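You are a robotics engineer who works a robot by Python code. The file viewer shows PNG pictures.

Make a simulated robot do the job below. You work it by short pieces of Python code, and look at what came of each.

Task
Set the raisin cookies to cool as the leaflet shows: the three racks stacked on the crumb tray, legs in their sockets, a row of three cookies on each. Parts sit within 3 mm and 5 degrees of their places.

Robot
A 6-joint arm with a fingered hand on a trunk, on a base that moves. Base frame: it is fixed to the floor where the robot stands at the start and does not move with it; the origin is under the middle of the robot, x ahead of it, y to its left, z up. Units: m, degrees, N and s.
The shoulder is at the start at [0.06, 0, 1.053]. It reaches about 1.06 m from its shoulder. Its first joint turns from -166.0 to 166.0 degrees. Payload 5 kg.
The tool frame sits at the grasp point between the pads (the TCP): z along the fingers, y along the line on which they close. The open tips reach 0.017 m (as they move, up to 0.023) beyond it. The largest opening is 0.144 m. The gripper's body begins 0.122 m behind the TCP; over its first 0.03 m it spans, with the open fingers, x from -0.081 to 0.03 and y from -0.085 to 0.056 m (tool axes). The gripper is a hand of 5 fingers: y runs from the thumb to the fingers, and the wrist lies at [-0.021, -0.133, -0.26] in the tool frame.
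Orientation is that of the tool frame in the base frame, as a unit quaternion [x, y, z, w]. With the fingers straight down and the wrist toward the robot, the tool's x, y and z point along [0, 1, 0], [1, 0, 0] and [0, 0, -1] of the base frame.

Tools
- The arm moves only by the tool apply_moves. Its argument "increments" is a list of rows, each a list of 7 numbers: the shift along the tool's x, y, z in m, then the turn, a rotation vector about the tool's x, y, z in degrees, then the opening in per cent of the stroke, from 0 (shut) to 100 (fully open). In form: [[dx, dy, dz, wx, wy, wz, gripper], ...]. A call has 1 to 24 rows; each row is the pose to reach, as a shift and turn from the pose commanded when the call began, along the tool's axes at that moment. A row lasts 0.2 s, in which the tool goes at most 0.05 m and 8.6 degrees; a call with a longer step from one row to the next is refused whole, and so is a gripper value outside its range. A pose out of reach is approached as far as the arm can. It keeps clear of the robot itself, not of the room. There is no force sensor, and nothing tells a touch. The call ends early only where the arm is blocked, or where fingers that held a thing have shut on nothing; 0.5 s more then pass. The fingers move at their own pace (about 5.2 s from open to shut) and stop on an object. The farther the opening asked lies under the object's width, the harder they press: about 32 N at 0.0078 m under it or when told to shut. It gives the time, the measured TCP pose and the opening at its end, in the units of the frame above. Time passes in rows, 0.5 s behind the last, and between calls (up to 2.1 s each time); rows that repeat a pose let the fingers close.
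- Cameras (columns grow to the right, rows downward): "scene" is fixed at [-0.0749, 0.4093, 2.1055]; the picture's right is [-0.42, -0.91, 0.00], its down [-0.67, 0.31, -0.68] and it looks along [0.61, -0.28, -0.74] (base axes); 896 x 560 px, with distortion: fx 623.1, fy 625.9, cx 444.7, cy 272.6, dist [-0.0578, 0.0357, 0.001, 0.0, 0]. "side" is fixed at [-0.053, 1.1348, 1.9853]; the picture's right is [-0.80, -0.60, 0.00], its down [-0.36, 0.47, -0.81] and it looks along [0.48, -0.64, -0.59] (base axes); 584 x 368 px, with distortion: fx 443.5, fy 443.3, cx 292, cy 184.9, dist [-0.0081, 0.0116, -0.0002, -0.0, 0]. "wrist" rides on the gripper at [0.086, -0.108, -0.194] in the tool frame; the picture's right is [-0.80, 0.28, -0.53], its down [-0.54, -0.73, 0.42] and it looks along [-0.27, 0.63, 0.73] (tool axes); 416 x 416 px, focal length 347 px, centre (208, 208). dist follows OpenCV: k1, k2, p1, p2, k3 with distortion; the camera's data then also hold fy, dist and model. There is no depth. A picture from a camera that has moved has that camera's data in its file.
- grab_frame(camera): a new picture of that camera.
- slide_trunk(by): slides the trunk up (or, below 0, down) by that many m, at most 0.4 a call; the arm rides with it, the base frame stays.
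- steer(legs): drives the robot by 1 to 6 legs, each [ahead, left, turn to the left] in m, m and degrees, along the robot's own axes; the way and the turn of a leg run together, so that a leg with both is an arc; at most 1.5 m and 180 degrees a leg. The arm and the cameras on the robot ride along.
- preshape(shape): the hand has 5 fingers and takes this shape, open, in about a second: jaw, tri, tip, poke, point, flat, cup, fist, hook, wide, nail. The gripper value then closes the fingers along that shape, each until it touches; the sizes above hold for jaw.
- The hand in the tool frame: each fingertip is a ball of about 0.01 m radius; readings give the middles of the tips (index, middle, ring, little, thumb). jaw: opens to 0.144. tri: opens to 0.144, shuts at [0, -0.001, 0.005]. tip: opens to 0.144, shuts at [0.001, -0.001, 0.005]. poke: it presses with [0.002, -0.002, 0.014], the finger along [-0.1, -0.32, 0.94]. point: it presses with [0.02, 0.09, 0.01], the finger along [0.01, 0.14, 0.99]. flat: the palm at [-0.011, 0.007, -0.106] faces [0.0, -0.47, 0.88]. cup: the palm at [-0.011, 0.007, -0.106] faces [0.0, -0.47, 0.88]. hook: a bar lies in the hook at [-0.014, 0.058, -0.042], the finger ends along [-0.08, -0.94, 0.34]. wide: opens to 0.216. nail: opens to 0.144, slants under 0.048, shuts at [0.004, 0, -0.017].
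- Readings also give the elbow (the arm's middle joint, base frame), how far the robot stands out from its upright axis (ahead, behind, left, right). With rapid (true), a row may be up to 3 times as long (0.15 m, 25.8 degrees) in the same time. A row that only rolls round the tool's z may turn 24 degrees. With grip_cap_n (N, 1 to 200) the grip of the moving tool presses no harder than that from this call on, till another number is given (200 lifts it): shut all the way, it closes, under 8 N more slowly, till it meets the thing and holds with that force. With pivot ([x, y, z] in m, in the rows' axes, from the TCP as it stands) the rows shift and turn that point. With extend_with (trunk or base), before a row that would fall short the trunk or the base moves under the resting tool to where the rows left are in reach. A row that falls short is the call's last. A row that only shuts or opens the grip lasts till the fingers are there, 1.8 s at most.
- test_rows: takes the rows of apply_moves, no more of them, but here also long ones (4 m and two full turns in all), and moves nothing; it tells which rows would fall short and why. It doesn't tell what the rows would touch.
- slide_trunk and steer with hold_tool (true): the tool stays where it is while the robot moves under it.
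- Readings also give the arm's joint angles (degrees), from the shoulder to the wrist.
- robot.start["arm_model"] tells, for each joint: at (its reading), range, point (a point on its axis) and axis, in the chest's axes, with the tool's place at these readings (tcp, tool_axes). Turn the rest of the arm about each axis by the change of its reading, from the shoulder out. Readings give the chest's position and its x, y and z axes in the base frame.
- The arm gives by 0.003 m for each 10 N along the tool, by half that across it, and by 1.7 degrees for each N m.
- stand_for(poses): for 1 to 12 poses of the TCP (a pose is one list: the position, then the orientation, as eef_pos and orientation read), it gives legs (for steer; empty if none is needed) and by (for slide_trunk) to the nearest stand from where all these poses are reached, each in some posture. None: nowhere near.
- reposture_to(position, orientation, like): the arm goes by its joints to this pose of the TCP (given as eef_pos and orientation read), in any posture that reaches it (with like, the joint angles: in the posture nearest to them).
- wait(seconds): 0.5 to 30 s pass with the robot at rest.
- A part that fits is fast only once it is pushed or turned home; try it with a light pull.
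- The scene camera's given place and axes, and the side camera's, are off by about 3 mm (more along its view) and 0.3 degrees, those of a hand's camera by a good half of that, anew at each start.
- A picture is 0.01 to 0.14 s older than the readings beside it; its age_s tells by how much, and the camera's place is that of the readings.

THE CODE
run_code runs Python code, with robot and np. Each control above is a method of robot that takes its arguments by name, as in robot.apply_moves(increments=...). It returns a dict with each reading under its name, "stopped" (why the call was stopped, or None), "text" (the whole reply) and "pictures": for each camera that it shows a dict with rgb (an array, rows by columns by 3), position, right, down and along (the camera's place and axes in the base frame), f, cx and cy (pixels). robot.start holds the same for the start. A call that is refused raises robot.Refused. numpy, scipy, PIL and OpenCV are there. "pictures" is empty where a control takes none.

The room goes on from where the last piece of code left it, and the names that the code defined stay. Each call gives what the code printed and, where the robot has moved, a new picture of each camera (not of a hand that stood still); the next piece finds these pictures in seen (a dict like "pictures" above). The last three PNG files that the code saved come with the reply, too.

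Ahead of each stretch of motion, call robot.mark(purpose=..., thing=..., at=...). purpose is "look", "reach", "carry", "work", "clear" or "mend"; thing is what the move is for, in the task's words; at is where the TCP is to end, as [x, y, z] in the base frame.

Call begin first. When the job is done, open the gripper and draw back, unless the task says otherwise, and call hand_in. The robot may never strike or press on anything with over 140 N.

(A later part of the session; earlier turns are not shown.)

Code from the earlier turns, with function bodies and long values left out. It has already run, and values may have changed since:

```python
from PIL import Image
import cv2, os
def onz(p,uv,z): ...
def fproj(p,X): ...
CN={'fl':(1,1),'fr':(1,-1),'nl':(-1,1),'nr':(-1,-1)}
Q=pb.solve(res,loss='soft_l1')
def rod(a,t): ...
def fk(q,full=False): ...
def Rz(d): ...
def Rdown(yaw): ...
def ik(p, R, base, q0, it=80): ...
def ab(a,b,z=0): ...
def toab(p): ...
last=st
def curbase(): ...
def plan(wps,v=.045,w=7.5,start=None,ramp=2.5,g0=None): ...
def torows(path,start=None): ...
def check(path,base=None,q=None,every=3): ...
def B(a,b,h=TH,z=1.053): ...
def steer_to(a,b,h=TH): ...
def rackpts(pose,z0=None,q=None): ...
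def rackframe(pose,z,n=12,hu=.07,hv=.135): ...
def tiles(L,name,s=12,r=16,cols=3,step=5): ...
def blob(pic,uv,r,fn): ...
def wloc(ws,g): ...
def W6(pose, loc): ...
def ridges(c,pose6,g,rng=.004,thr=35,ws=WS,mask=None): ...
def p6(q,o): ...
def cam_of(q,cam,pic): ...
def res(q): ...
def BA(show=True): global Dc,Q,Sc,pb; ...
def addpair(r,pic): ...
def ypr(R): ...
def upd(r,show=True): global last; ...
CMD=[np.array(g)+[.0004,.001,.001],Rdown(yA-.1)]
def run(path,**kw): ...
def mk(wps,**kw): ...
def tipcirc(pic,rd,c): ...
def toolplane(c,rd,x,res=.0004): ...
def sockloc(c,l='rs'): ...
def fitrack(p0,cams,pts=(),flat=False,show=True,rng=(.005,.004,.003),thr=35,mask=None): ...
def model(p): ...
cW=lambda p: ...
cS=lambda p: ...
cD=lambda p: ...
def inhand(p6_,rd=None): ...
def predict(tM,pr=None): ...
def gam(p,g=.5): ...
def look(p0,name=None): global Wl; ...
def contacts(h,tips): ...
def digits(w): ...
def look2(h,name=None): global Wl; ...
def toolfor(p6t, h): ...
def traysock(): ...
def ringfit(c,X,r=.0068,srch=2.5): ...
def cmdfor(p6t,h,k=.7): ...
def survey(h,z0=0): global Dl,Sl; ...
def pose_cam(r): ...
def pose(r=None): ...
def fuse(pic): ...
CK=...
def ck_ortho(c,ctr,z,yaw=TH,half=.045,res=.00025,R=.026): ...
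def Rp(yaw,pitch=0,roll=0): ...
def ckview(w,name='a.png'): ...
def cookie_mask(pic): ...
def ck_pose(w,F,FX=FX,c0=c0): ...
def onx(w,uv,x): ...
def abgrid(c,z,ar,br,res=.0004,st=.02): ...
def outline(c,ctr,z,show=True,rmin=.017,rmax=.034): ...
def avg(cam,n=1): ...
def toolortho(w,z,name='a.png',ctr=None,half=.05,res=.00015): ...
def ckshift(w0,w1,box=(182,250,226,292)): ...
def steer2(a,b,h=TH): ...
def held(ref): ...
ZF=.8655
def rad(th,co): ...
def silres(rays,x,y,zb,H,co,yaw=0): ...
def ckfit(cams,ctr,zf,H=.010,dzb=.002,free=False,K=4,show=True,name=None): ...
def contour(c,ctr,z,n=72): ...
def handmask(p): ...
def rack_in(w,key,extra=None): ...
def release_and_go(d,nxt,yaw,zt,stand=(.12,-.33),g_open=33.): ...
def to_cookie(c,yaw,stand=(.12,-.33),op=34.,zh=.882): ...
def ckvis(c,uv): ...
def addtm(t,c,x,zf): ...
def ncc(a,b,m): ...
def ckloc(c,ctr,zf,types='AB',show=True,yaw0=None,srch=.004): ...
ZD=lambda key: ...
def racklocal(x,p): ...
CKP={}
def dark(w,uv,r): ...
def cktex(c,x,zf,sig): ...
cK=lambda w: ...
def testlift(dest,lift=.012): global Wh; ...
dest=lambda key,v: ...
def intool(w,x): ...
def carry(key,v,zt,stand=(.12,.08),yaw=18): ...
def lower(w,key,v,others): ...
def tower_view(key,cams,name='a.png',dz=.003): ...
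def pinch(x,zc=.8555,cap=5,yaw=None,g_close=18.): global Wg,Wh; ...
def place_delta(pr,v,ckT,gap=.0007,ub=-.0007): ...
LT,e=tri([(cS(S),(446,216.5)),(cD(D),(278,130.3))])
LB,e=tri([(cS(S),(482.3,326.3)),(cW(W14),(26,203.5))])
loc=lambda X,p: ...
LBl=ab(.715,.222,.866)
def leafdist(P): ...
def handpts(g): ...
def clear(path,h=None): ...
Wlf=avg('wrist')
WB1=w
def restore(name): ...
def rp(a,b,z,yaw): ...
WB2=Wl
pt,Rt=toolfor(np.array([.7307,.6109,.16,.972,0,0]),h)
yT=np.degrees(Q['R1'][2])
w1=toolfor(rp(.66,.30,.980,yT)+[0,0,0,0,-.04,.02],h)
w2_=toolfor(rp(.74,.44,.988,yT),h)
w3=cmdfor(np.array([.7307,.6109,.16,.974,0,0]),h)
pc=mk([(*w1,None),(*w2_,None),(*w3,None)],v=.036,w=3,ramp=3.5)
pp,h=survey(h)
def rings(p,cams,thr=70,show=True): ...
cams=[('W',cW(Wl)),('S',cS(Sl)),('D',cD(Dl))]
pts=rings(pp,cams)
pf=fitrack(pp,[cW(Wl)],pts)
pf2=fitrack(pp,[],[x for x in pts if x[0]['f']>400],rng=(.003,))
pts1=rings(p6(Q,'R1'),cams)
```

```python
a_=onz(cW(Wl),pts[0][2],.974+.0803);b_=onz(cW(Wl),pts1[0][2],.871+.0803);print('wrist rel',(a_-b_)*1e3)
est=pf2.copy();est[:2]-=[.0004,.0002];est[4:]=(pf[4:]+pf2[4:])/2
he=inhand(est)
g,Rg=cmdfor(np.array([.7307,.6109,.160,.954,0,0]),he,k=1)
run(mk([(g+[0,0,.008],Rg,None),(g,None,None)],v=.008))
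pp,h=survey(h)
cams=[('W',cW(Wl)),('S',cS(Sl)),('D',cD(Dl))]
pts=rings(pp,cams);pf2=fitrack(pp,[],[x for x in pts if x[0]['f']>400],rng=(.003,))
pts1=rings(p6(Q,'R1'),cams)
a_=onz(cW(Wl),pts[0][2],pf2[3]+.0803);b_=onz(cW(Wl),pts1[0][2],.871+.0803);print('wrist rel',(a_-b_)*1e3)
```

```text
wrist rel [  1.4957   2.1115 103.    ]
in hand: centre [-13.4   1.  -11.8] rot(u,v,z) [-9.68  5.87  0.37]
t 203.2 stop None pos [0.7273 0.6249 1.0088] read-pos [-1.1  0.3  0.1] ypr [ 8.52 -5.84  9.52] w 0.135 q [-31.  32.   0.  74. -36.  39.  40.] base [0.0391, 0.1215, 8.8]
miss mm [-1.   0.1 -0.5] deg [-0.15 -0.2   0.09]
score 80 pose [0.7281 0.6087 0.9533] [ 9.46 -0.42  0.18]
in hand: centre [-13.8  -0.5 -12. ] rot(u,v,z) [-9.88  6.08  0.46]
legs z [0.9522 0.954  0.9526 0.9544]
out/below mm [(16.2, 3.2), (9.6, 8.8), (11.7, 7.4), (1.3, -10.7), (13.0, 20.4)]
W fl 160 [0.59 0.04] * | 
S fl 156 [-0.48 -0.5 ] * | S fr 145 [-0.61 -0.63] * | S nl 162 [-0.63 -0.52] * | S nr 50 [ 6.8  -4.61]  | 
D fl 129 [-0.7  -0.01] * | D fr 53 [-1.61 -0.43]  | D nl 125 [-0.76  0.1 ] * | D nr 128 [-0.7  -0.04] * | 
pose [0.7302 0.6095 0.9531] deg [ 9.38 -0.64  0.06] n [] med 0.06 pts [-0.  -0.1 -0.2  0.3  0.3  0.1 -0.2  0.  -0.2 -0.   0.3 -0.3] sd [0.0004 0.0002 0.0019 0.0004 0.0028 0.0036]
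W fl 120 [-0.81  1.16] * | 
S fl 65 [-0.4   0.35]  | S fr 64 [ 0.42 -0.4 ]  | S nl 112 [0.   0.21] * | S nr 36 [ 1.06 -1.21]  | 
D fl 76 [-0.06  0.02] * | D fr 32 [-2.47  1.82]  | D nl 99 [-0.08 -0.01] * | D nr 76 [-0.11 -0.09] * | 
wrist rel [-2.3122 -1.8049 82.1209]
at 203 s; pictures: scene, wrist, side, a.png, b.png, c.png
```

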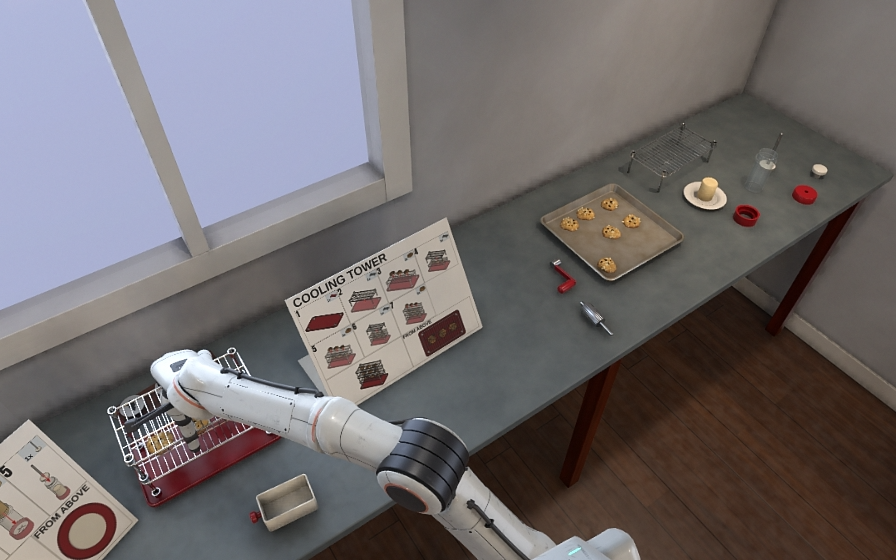

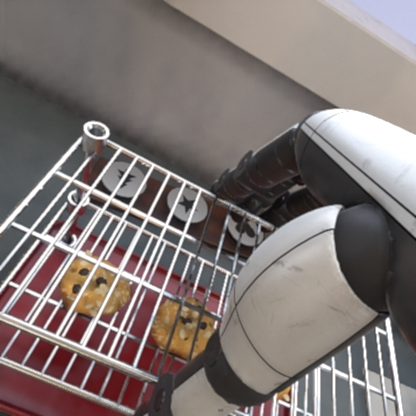

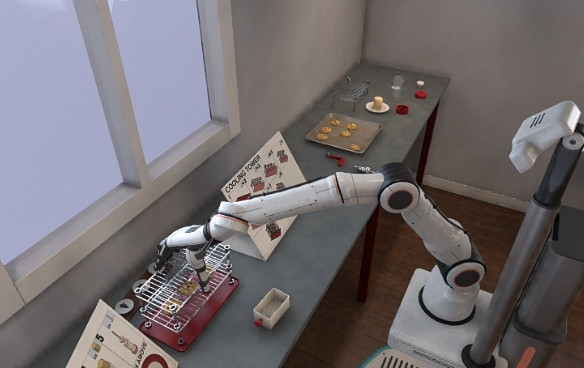

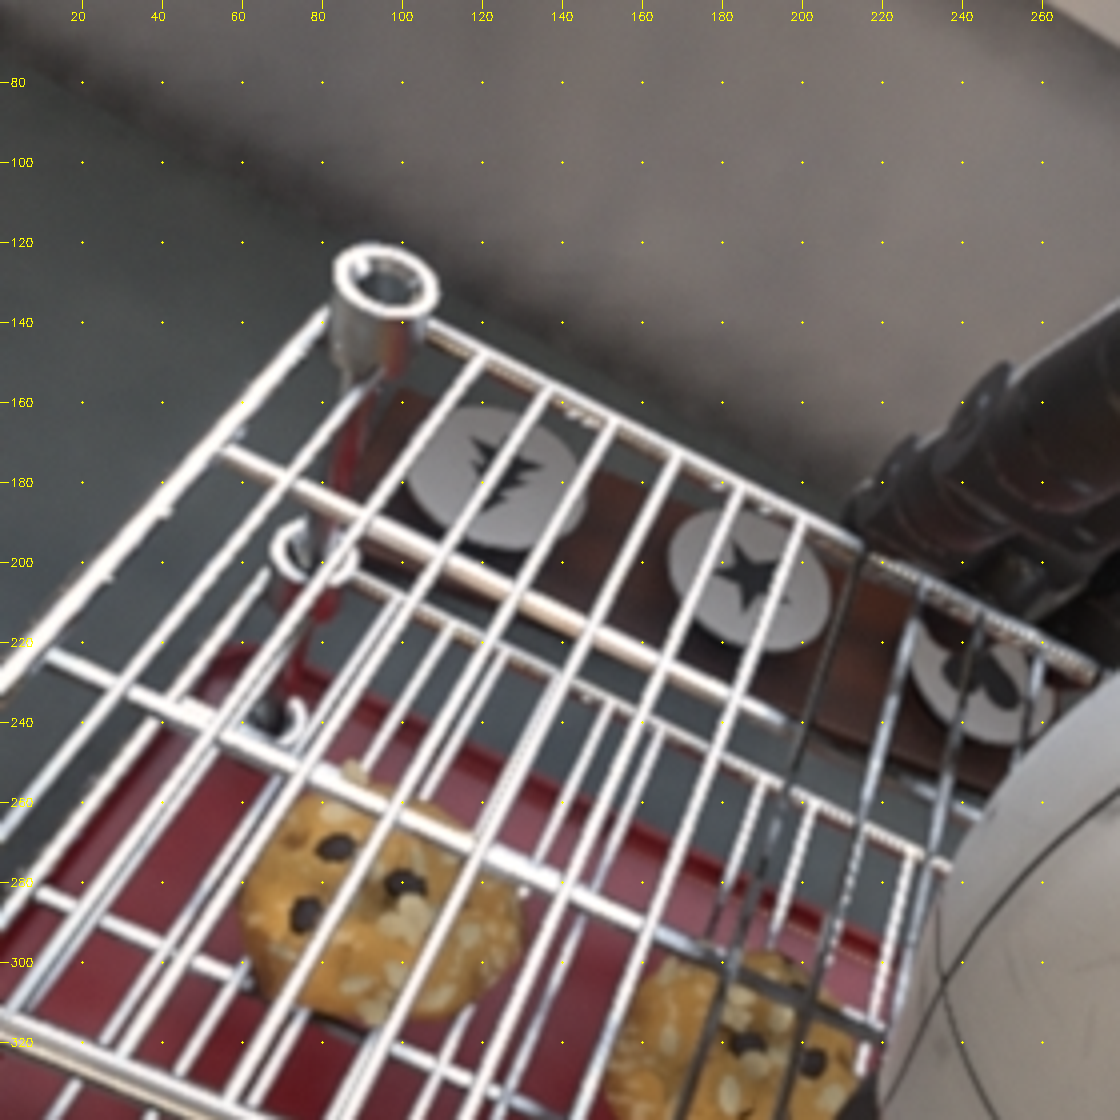

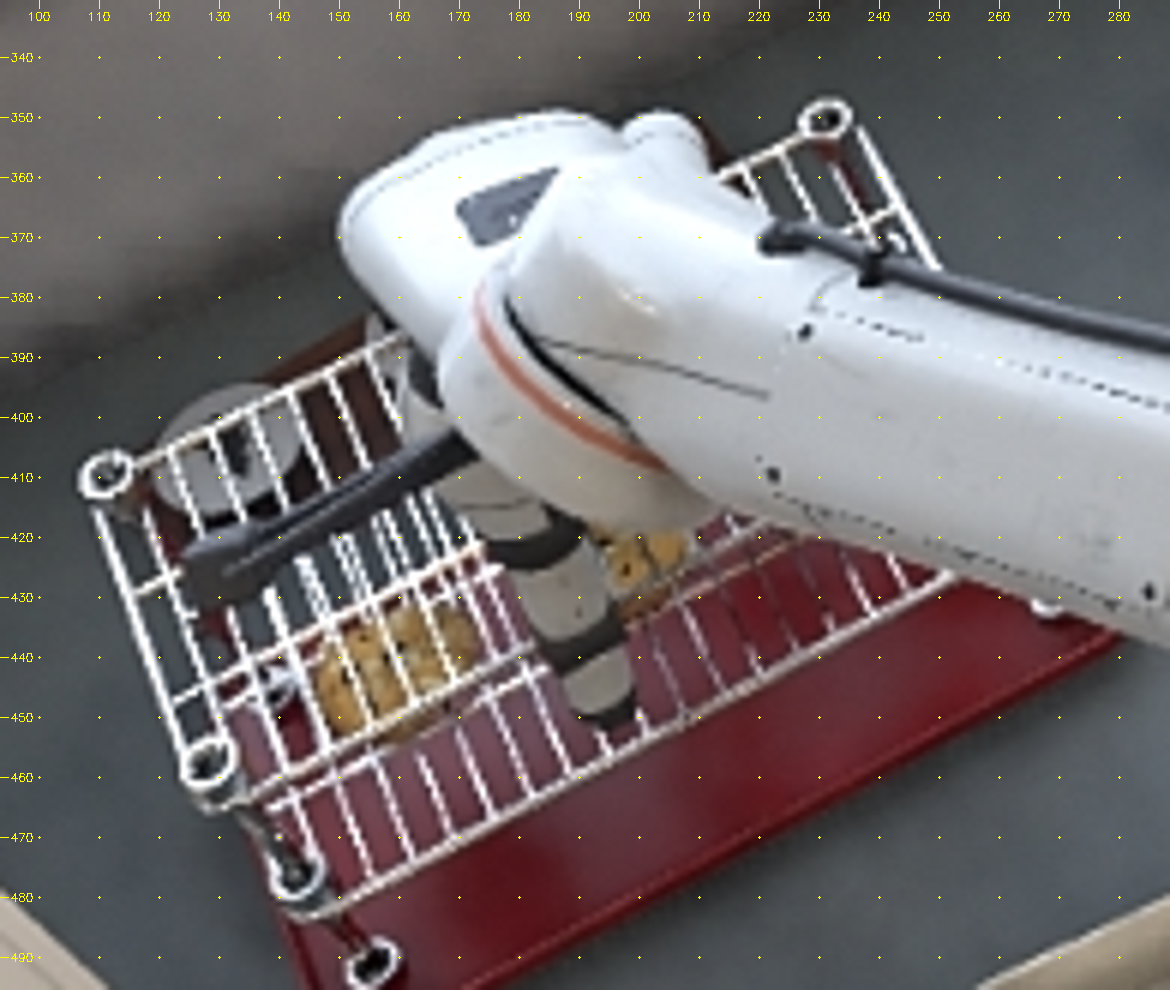

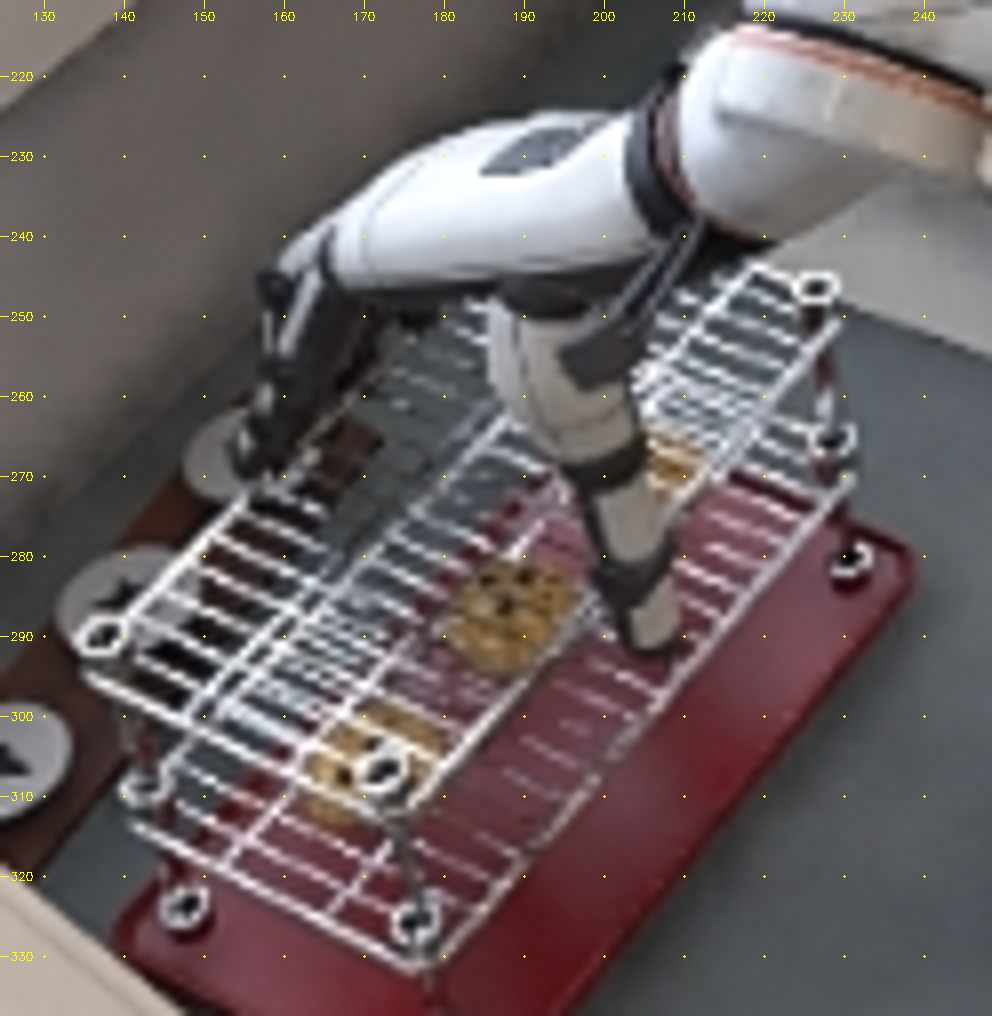

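```python
est=pf2.copy();est[:2]-=[.0006,.0000];est[4:]=(pp[4:]+pf2[4:])/2
he=inhand(est)
g,Rg=cmdfor(np.array([.7307,.6109,.160,.952,0,0]),he,k=1)
path=[(g,Rg,50.),(g-[0,0,.002],Rg,50.),(g-[0,0,.006],Rg,50.),(g-[0,0,.010],Rg,50.),(g-[0,0,.013],Rg,50.),(g-[0,0,.015],Rg,50.)]
run(path)
pp,h=survey(h)
cams=[('W',cW(Wl)),('S',cS(Sl)),('D',cD(Dl))]
pts=rings(pp,cams);pf2=fitrack(pp,[],[x for x in pts if x[0]['f']>400],rng=(.003,))
```

```text
in hand: centre [-13.3   1.  -11.6] rot(u,v,z) [-10.     6.01   0.39]
t 204.5 stop None pos [0.73   0.6261 0.9966] read-pos [ 0.2 -0.3  0.1] ypr [ 8.06 -5.96 10.05] w 0.1426 q [-31.  33.   0.  75. -36.  38.  43.] base [0.0391, 0.1215, 8.8]
miss mm [0.5 0.4 3.2] deg [-0.15 -0.21 -0.1 ]
score 89 pose [0.7306 0.61   0.9413] [ 9.21 -0.02  0.12]
in hand: centre [-14.   -0.6 -12.5] rot(u,v,z) [-10.     6.17   0.62]
legs z [0.9412 0.9413 0.9414 0.9415]
out/below mm [(14.3, 2.7), (9.8, 9.1), (11.8, 7.8), (1.0, -8.0), (12.7, 20.9)]
W fl 151 [0.7  0.06] * | 
S fl 155 [-0.22 -0.29] * | S fr 145 [-0.01 -0.38] * | S nl 149 [-0.33 -0.18] * | S nr 44 [ 1.77 -2.5 ]  | 
D fl 126 [-0.46 -0.22] * | D fr 51 [-1.07 -0.22]  | D nl 114 [-0.29 -0.25] * | D nr 110 [-0.25  0.06] * | 
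pose [0.7314 0.6104 0.9416] deg [ 9.15  0.   -0.03] n [] med 0.25 pts [-0.2 -0.7 -1.1  0.9  0.4 -0.9  1.2  0.1 -0.1  1.1  0.4 -0.5] sd [0.0004 0.0002 0.0019 0.0004 0.0028 0.0036]
at 205 s; pictures: scene, wrist, side, a.png, b.png, c.png
```

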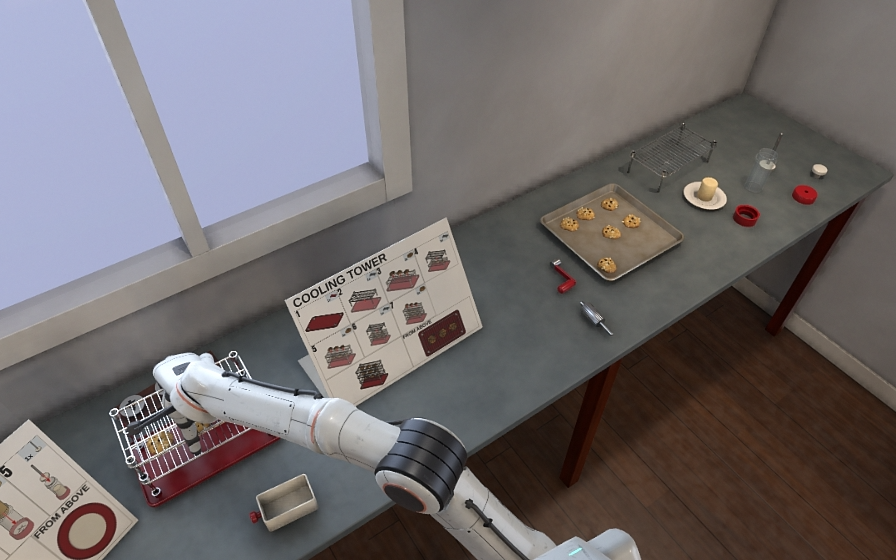

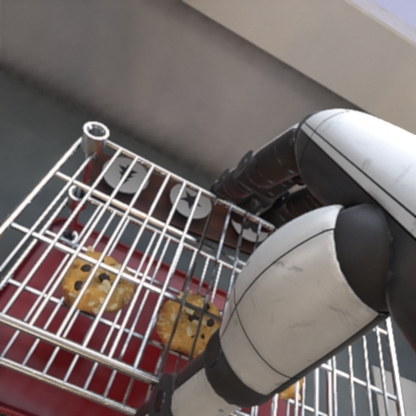

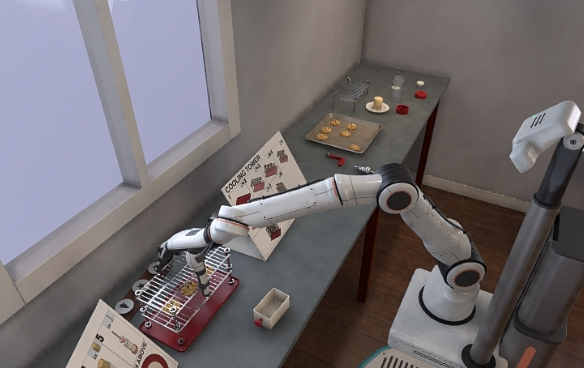

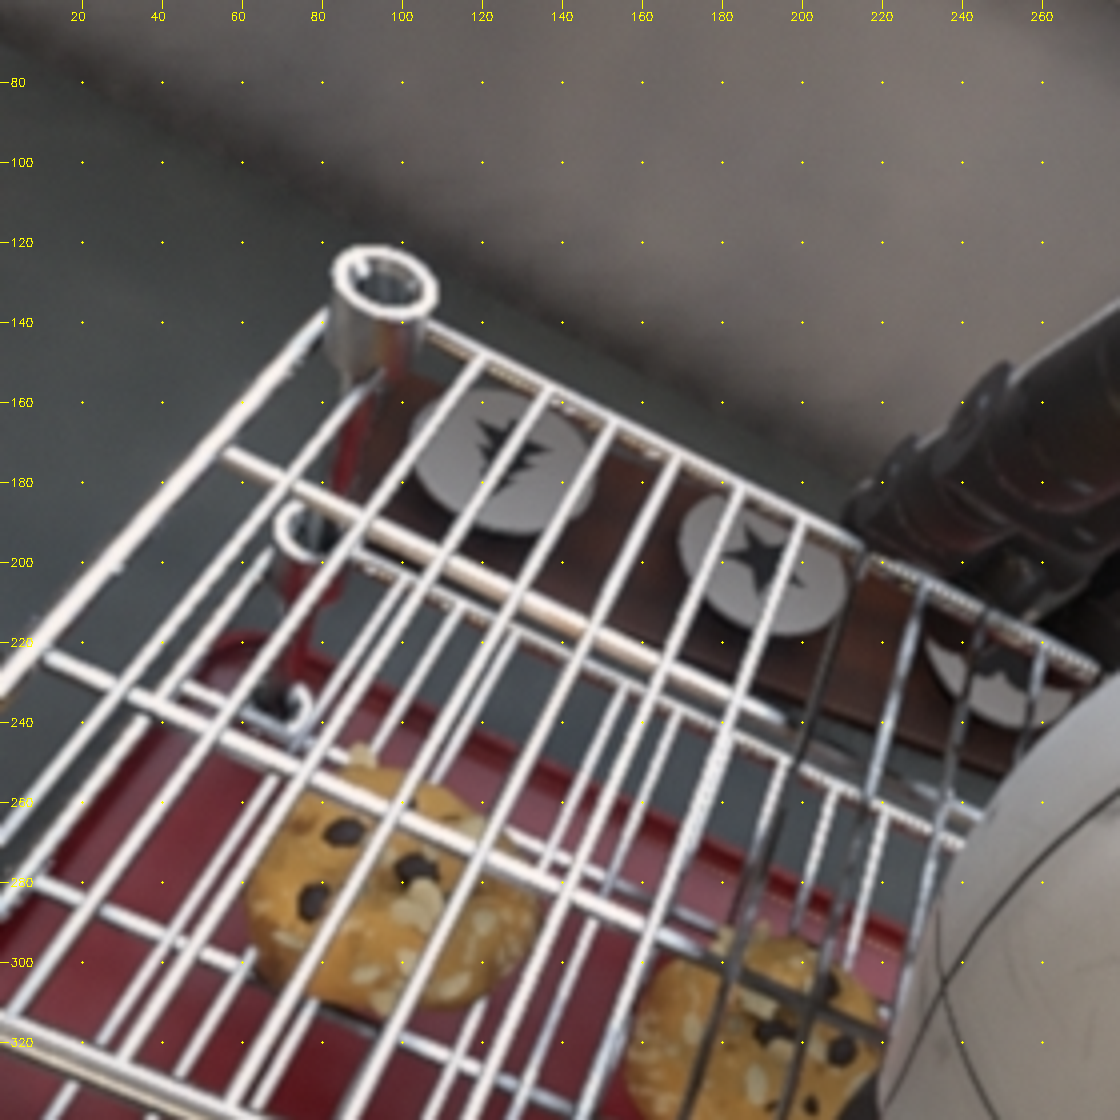

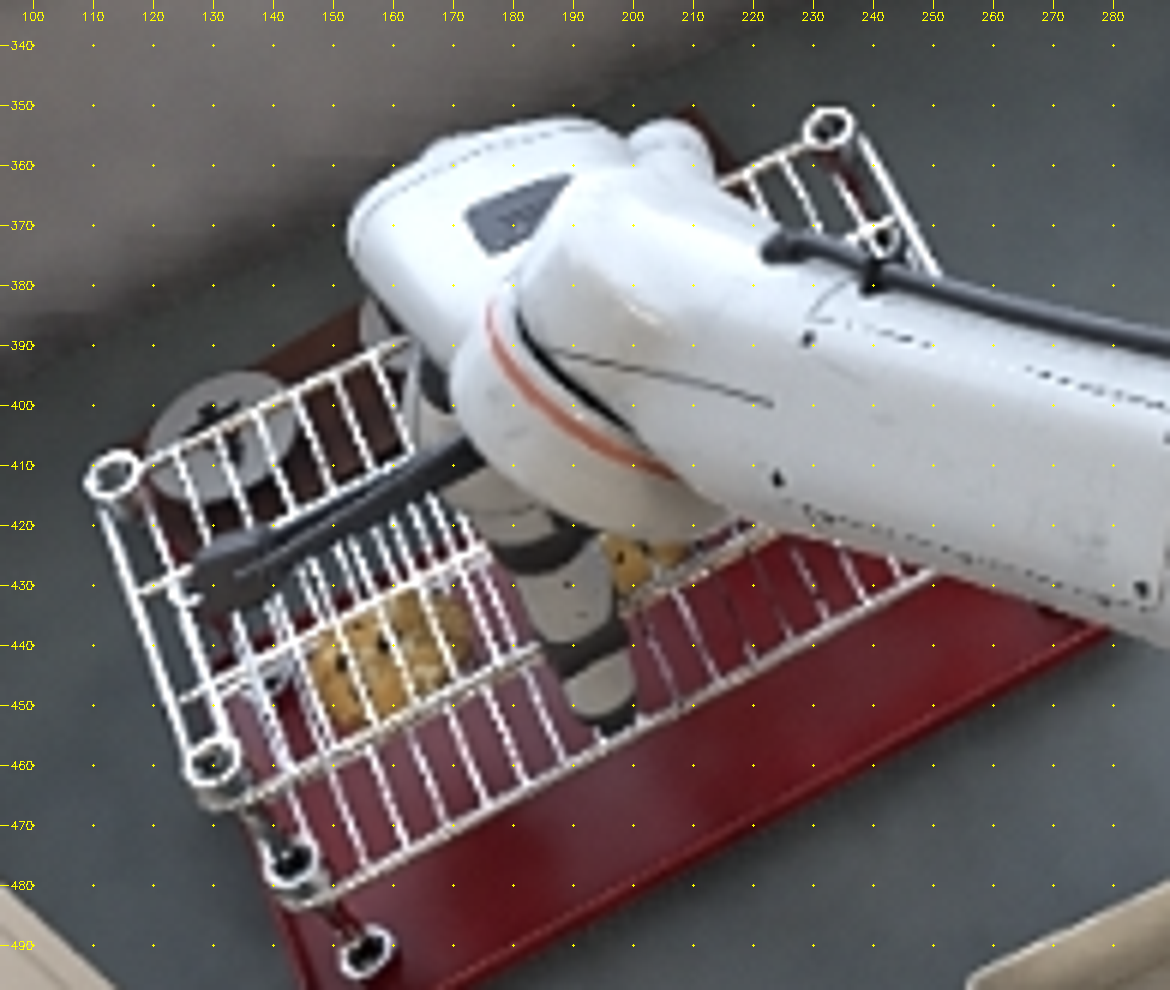

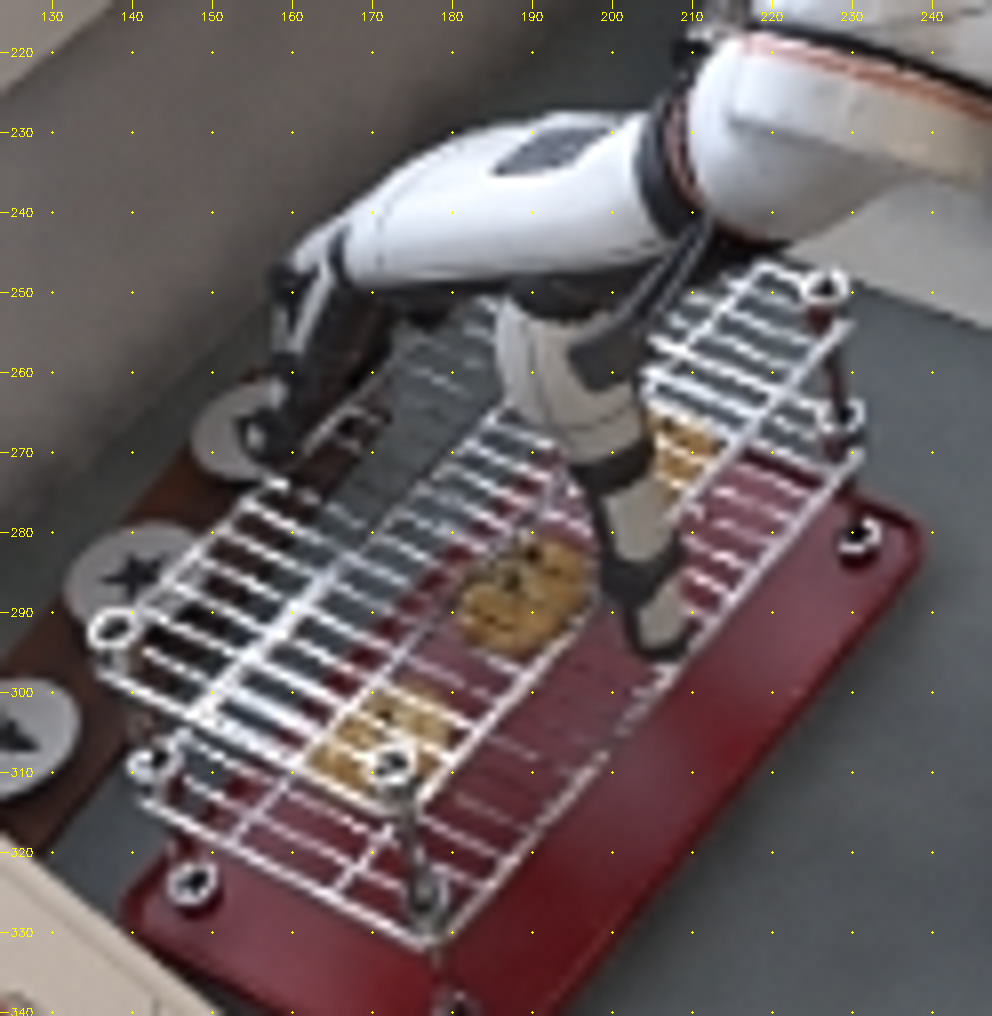

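```python
Q['R2']=np.array([.7310,.6105,.160,.9413])
g=CMD[0]+[0,0,.003];Rg=CMD[1];tr=ab(.60,.19,1.03)
robot.mark(purpose='clear',thing='second rack',at=tr.tolist())
path=[(g,Rg,50.),(g,Rg,80.),(g,Rg,80.)]
run(path);print(last['fingertips'])
contacts(inhand(p6(Q,'R2')),last['fingertips'])
```

```text
t 206.2 stop None pos [0.7284 0.6259 0.996 ] read-pos [ 0.1  1.1 -0.2] ypr [ 7.97 -5.73 10.12] w 0.1726 q [-31.  33.   0.  75. -36.  38.  42.] base [0.0391, 0.1215, 8.8]
miss mm [-1.1  0.2 -0.4] deg [-0.11  0.02 -0.18]
[[0.0089, 0.0964, -0.0051], [-0.0158, 0.096, -0.0042], [-0.0392, 0.0982, -0.0085], [-0.0609, 0.0909, -0.0338], [-0.0001, -0.097, -0.0058]]
in hand: centre [-13.6   1.5 -12.8] rot(u,v,z) [-10.05   5.82   0.68]
out/below mm [(25.3, -5.9), (24.9, -0.7), (26.6, -1.0), (16.7, -21.3), (27.2, 14.3)]
at 206 s; pictures: scene, wrist, side
```

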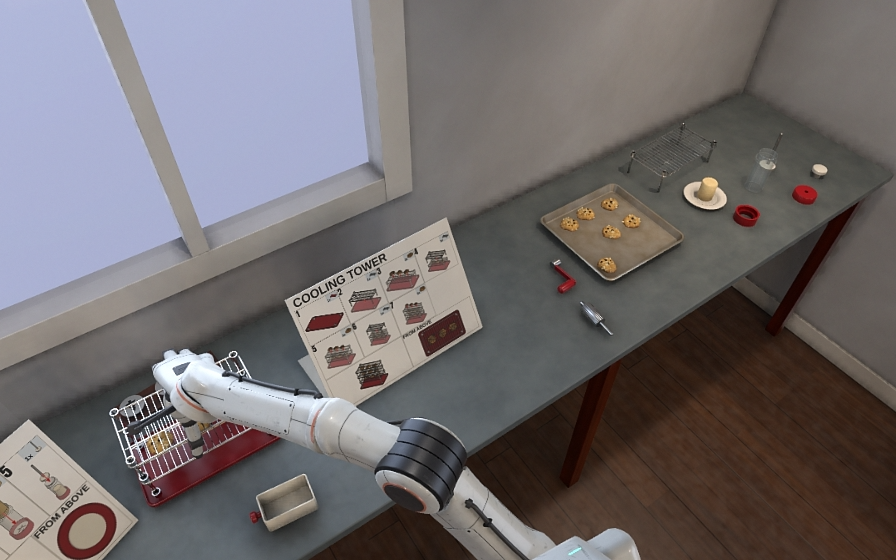

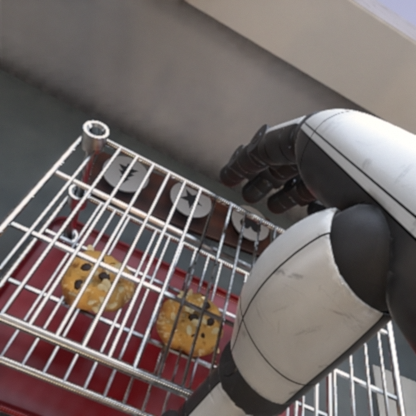

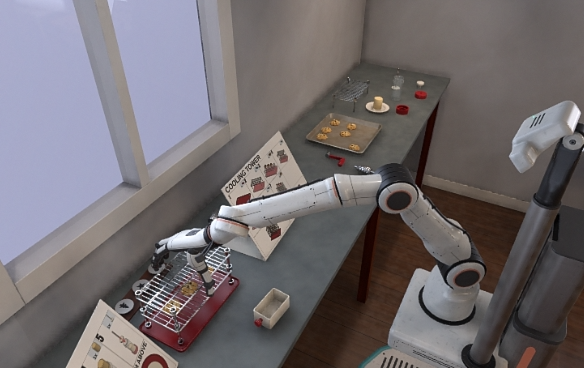

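```python
tr=ab(.60,.19,1.03)
path=mk([(g+[-.003,0,.042],None,None),(ab(.70,.43,1.058),Rp(18,-3,4),None),(tr,Rp(28,-1.2),None)],ramp=3);clear(path);check(path,every=30);run(path)
S=avg('scene');D=avg('side');cams=[('S',cS(S)),('D',cD(D))]
pts=rings(p6(Q,'R2'),cams);pf2=fitrack(p6(Q,'R2'),[],pts,rng=(.003,))
for k in (1,2,3,5,6):
    t,x=ckloc(cS(S),ab(*CK[k]),ZF,show=False);print(k,t,toab([*x[:2],0])[:2].round(4),round((np.degrees(x[2])+180)%360-180),CKP[k][0],round((np.degrees(CKP[k][1][2])+180)%360-180))
```

```text
[179, 180, 173, 165, 155, 132, 107, 85, 71, 71, 76, 78, 79]
0 [0.822 0.497 1.01 ] [-31.  33.   0.  74. -35.  39.  40.] dq 2 e 0.0
12 [0.6  0.19 1.03] [ -2. -13.   0. 125.  10.  38. -40.] dq 4 e 0.0
t 209.9 stop None pos [0.5601 0.2874 1.0297] read-pos [-0.1  0.  -0.2] ypr [27.96 -1.2  -0.04] w 0.1726 q [ -2. -13.   0. 125.  10.  37. -40.] base [0.0391, 0.1215, 8.8]
miss mm [-0.3  0.9 -0.3] deg [-0.03 -0.02 -0.04]
S fl 160 [ 0.05 -0.11] * | S fr 145 [ 0.13 -0.07] * | S nl 157 [ 0.05 -0.14] * | S nr 138 [-0.03 -0.18] * | 
D fl 126 [-0.26 -0.2 ] * | D fr 109 [-0.27 -0.14] * | D nl 113 [-0.07 -0.31] * | D nr 109 [-0.2  -0.05] * | 
pose [0.7315 0.6106 0.9412] deg [9.23 0.11 0.02] n [] med 0.36 pts [-0.4 -0.6 -1.  -0.4 -0.  -0.9  0.3 -0.2  1.1  0.6  0.9  0.9  0.   1.   0.5  0. ] sd [0.0004 0.0002 0.0015 0.0004 0.0022 0.0032]
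1 A [ 0.8885 -0.6391] -119 A -116
2 A [ 0.8963 -0.7098] -101 A -100
3 A [ 0.8876 -0.8012] 94 B -89
5 A [ 0.7968 -0.7169] 37 B -145
6 A [ 0.7964 -0.8003] 126 B -60
at 210 s; pictures: scene, wrist, side
```

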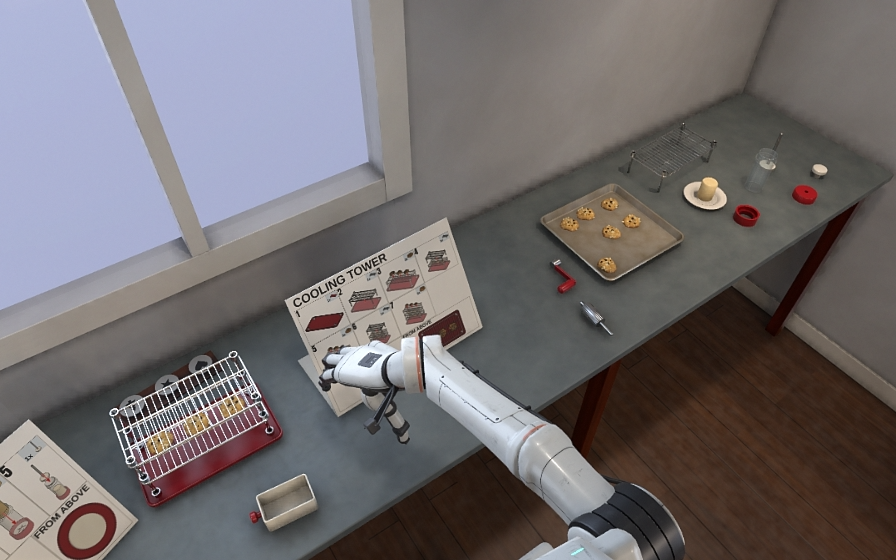

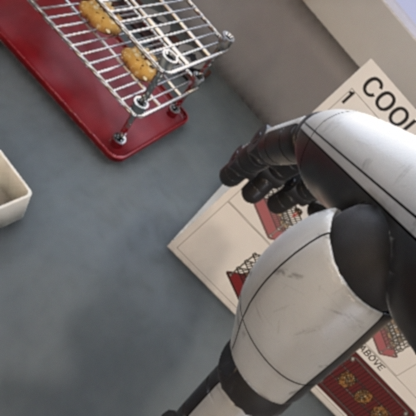

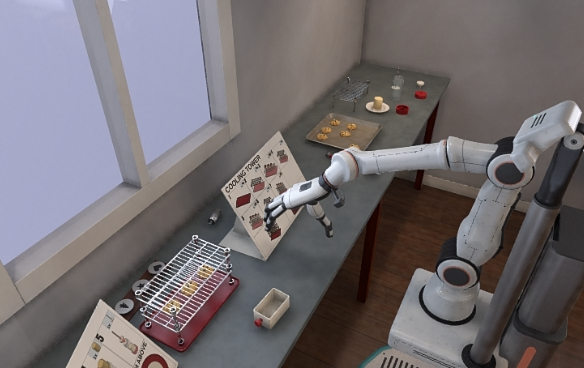

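```python
Q['R2']=np.array([.7313,.6106,.161,.9412])
def leafview(c,s0=.0,s1=.16,t0=.01,t1=.10,res=.00013):
    e1=LT-LB;e2=LBl-LB;e1=e1/np.linalg.norm(e1);e2=e2-e1*(e2@e1);e2/=np.linalg.norm(e2)
    s=np.arange(s1,s0,-res);t=np.arange(t1,t0,-res);Sg,Tg=np.meshgrid(s,t);X=LB+Sg.reshape(-1,1)*e2+Tg.reshape(-1,1)*e1
    uv=fproj(c,X).astype(np.float32).reshape(Sg.shape+(2,));return cv2.remap(gam(c,.6),uv[...,0],uv[...,1],cv2.INTER_CUBIC)
Image.fromarray(leafview(cW(Wlf))).save('a.png');Image.fromarray(leafview(cW(WB2))).save('b.png');Image.fromarray(leafview(cW(WB1))).save('c.png')
```

```text
at 210 s; pictures: a.png, b.png, c.png
```

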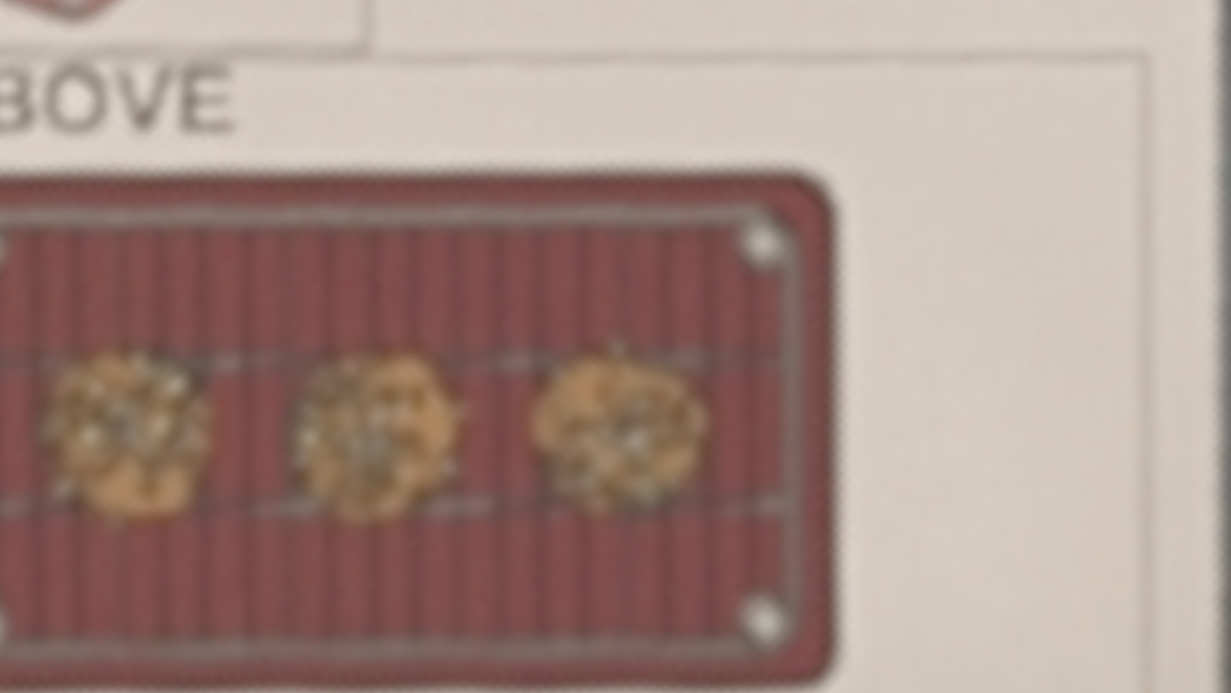

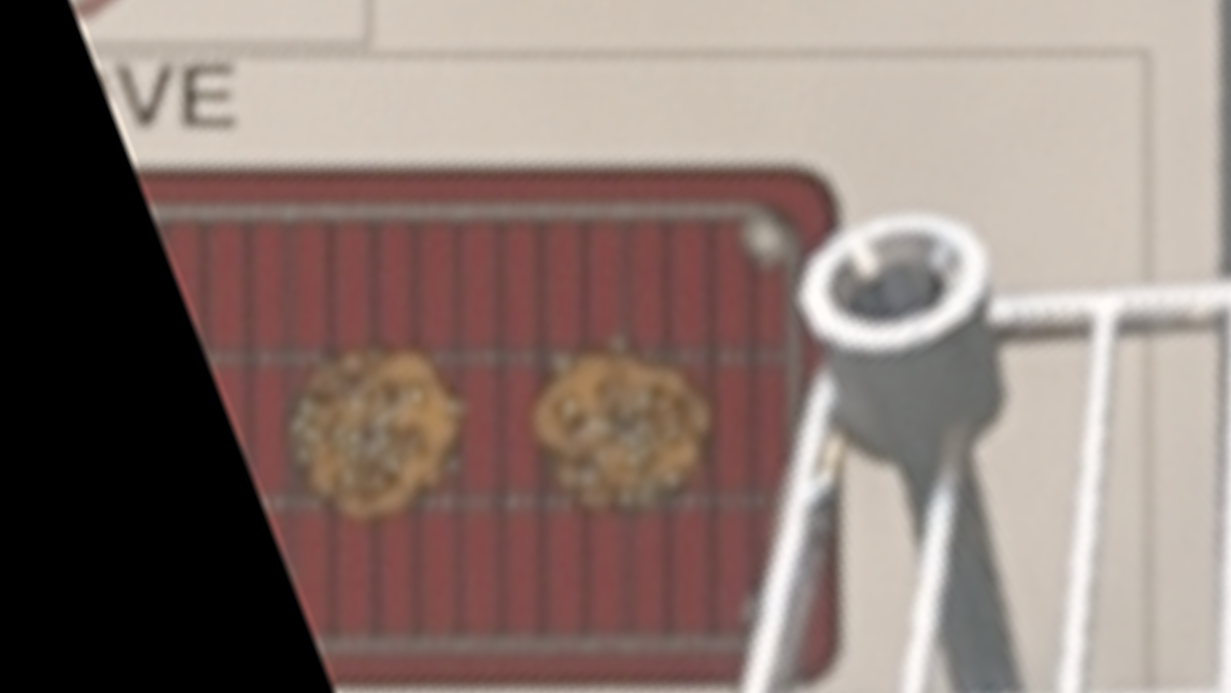

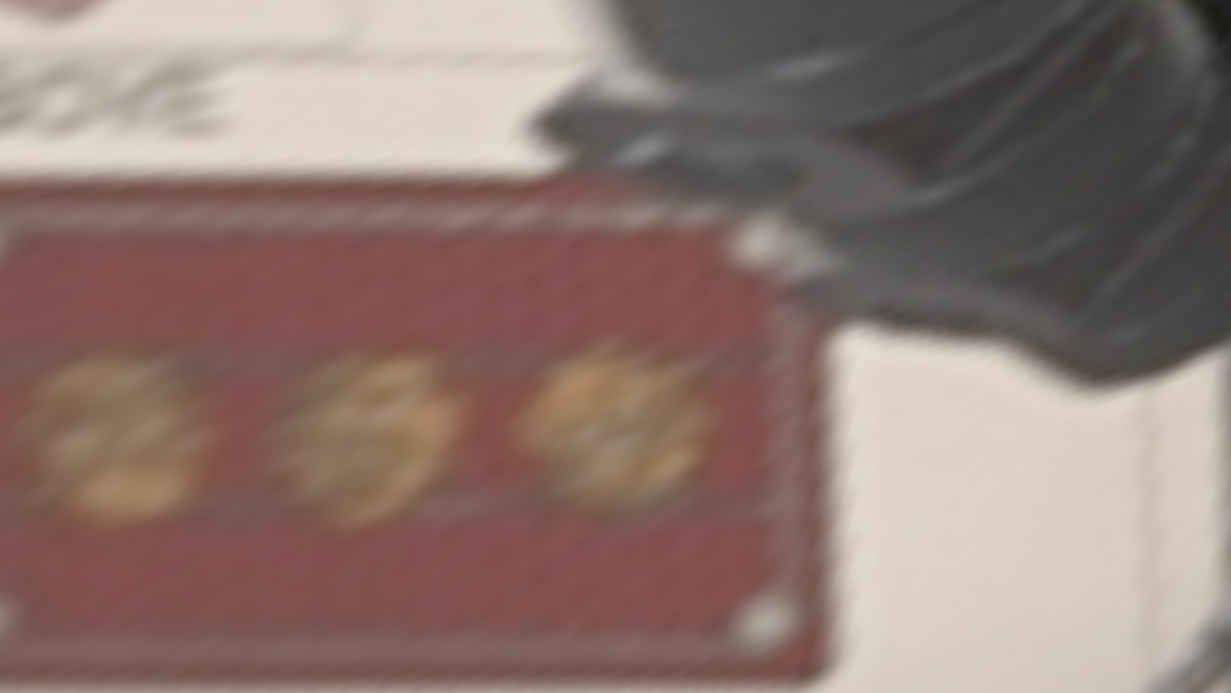

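```python
from scipy import ndimage as ndi
def leafraw(c,s0=.03,s1=.19,t0=.005,t1=.085,res=.00013):
    e1=LT-LB;e2=LBl-LB;e1=e1/np.linalg.norm(e1);e2=e2-e1*(e2@e1);e2/=np.linalg.norm(e2)
    s=np.arange(s1,s0,-res);t=np.arange(t1,t0,-res);Sg,Tg=np.meshgrid(s,t);X=LB+Sg.reshape(-1,1)*e2+Tg.reshape(-1,1)*e1
    uv=fproj(c,X).astype(np.float32).reshape(Sg.shape+(2,));return cv2.remap(c['rgb'].astype(np.float32),uv[...,0],uv[...,1],cv2.INTER_CUBIC)
im=leafraw(cW(Wlf));vis=(255*np.clip(im/255,0,1)**.6).astype(np.uint8)
for nm,f,ths in (('G-B',im[...,1]-im[...,2],(10,14,18)),('G',im[...,1],(50,55,60))):
  f=ndi.gaussian_filter(f,3)
  for th in ths:
    m=ndi.binary_fill_holes(f>th) if nm=='G-B' else (f>th)
    m[:215]=0;m[425:]=0;m=ndi.binary_fill_holes(m)
    m=cv2.morphologyEx(m.astype(np.uint8),cv2.MORPH_OPEN,cv2.getStructuringElement(cv2.MORPH_ELLIPSE,(61,61)));L,n=ndi.label(m);o=[]
    for x0 in (358,605,852):
        k=L[320,x0];yy,xx=np.nonzero(L==k);o.append((xx.mean().round(1),yy.mean().round(1),np.sqrt(len(xx)/np.pi).round(1)))
    print(nm,th,np.array(o).tolist())
    if th in(14,55): cv2.drawContours(vis,cv2.findContours(m,cv2.RETR_LIST,cv2.CHAIN_APPROX_NONE)[0],-1,(0,255,0) if th==14 else (0,255,255),1)
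g_=ndi.gaussian_filter(im[...,1],2)
prof=np.r_[g_[170:230],g_[410:470]].mean(0)
from scipy.signal import find_peaks
print('frame',[int(np.argmax(prof[a:a+40])+a) for a in (165,1005)]);print('wires',find_peaks(-ndi.gaussian_filter(np.r_[im[130:220,:,0],im[425:510,:,0]].mean(0),3),distance=25)[0])
g4=ndi.gaussian_filter(im[...,1],6)
for x0,y0 in ((215,130),(995,128),(215,512),(995,508)):
    sub=g4[y0-25:y0+25,x0-25:x0+25];j,i=np.unravel_index(sub.argmax(),sub.shape);print('sock',x0-25+i,y0-25+j)
Image.fromarray(vis).save('a.png')
```

```text
G-B 10 [[615.0, 319.5, 286.9], [615.0, 319.5, 286.9], [615.0, 319.5, 286.9]]
G-B 14 [[615.0, 319.5, 286.9], [615.0, 319.5, 286.9], [615.0, 319.5, 286.9]]
G-B 18 [[356.9, 322.4, 74.7], [612.3, 322.6, 75.2], [850.7, 309.1, 71.8]]
G 50 [[357.9, 321.5, 77.7], [608.7, 322.2, 78.8], [850.2, 310.7, 77.0]]
G 55 [[365.7, 328.4, 66.2], [611.2, 323.4, 73.7], [846.4, 309.7, 69.3]]
G 60 [[611.3, 306.5, 462.9], [614.5, 310.1, 60.9], [611.3, 306.5, 462.9]]
frame [182, 1022]
wires [  23   54  152  191  229  267  308  353  393  434  479  519  560  604  645  687  730  771  814  856  897  940  977 1055 1110 1178 1203]
sock 208 130
sock 994 127
sock 211 509
sock 996 506
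at 210 s; pictures: a.png
```

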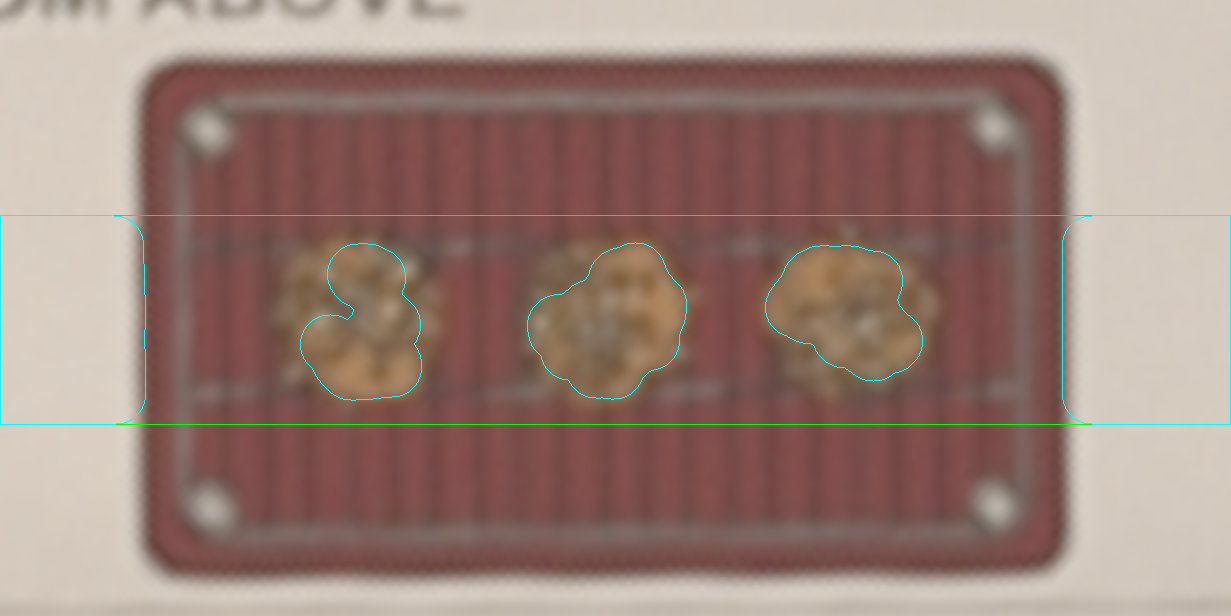

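```python
vs=[]
for ww in (Wlf,WB2):
    im=leafraw(cW(ww));vis=(255*np.clip(im/255,0,1)**.6).astype(np.uint8)
    f=ndi.gaussian_filter(im[...,1]-im[...,2],3);bg=np.median(f[150:220,450:900])
    for th in (5,7,9):
        m=f>bg+th;m[:215]=0;m[425:]=0;m[:,:240]=0;m[:,965:]=0;m=ndi.binary_fill_holes(m)
        m=cv2.morphologyEx(m.astype(np.uint8),cv2.MORPH_OPEN,cv2.getStructuringElement(cv2.MORPH_ELLIPSE,(81,81)));L,n=ndi.label(m);o=[]
        for x0 in (358,605,852):
            k=L[320,x0]
            if k: yy,xx=np.nonzero(L==k);o.append(((xx.mean()-602.5)/3.114,(yy.mean()-318)/3.114,np.sqrt(len(xx)/np.pi)/3.114))
        print(th,np.array(o).round(1).tolist())
        if th==7: cv2.drawContours(vis,cv2.findContours(m,cv2.RETR_LIST,cv2.CHAIN_APPROX_NONE)[0],-1,(0,255,0),1)
    vs.append(vis)
Image.fromarray(np.vstack(vs)).save('a.png')
```

```text
5 [[-78.2, 0.5, 30.2], [1.3, 1.0, 30.3], [79.1, -1.2, 29.2]]
7 [[-78.1, 0.5, 29.0], [1.5, 0.9, 29.1], [79.1, -1.3, 28.1]]
9 [[-78.1, 0.6, 28.0], [1.7, 0.9, 28.1], [79.1, -1.4, 27.1]]
5 [[1.3, -0.7, 28.9], [79.8, -1.9, 28.5]]
7 [[1.4, -0.7, 27.9], [79.8, -2.1, 27.5]]
9 [[1.5, -0.7, 27.1], [79.7, -2.3, 26.6]]
at 210 s; pictures: a.png
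```

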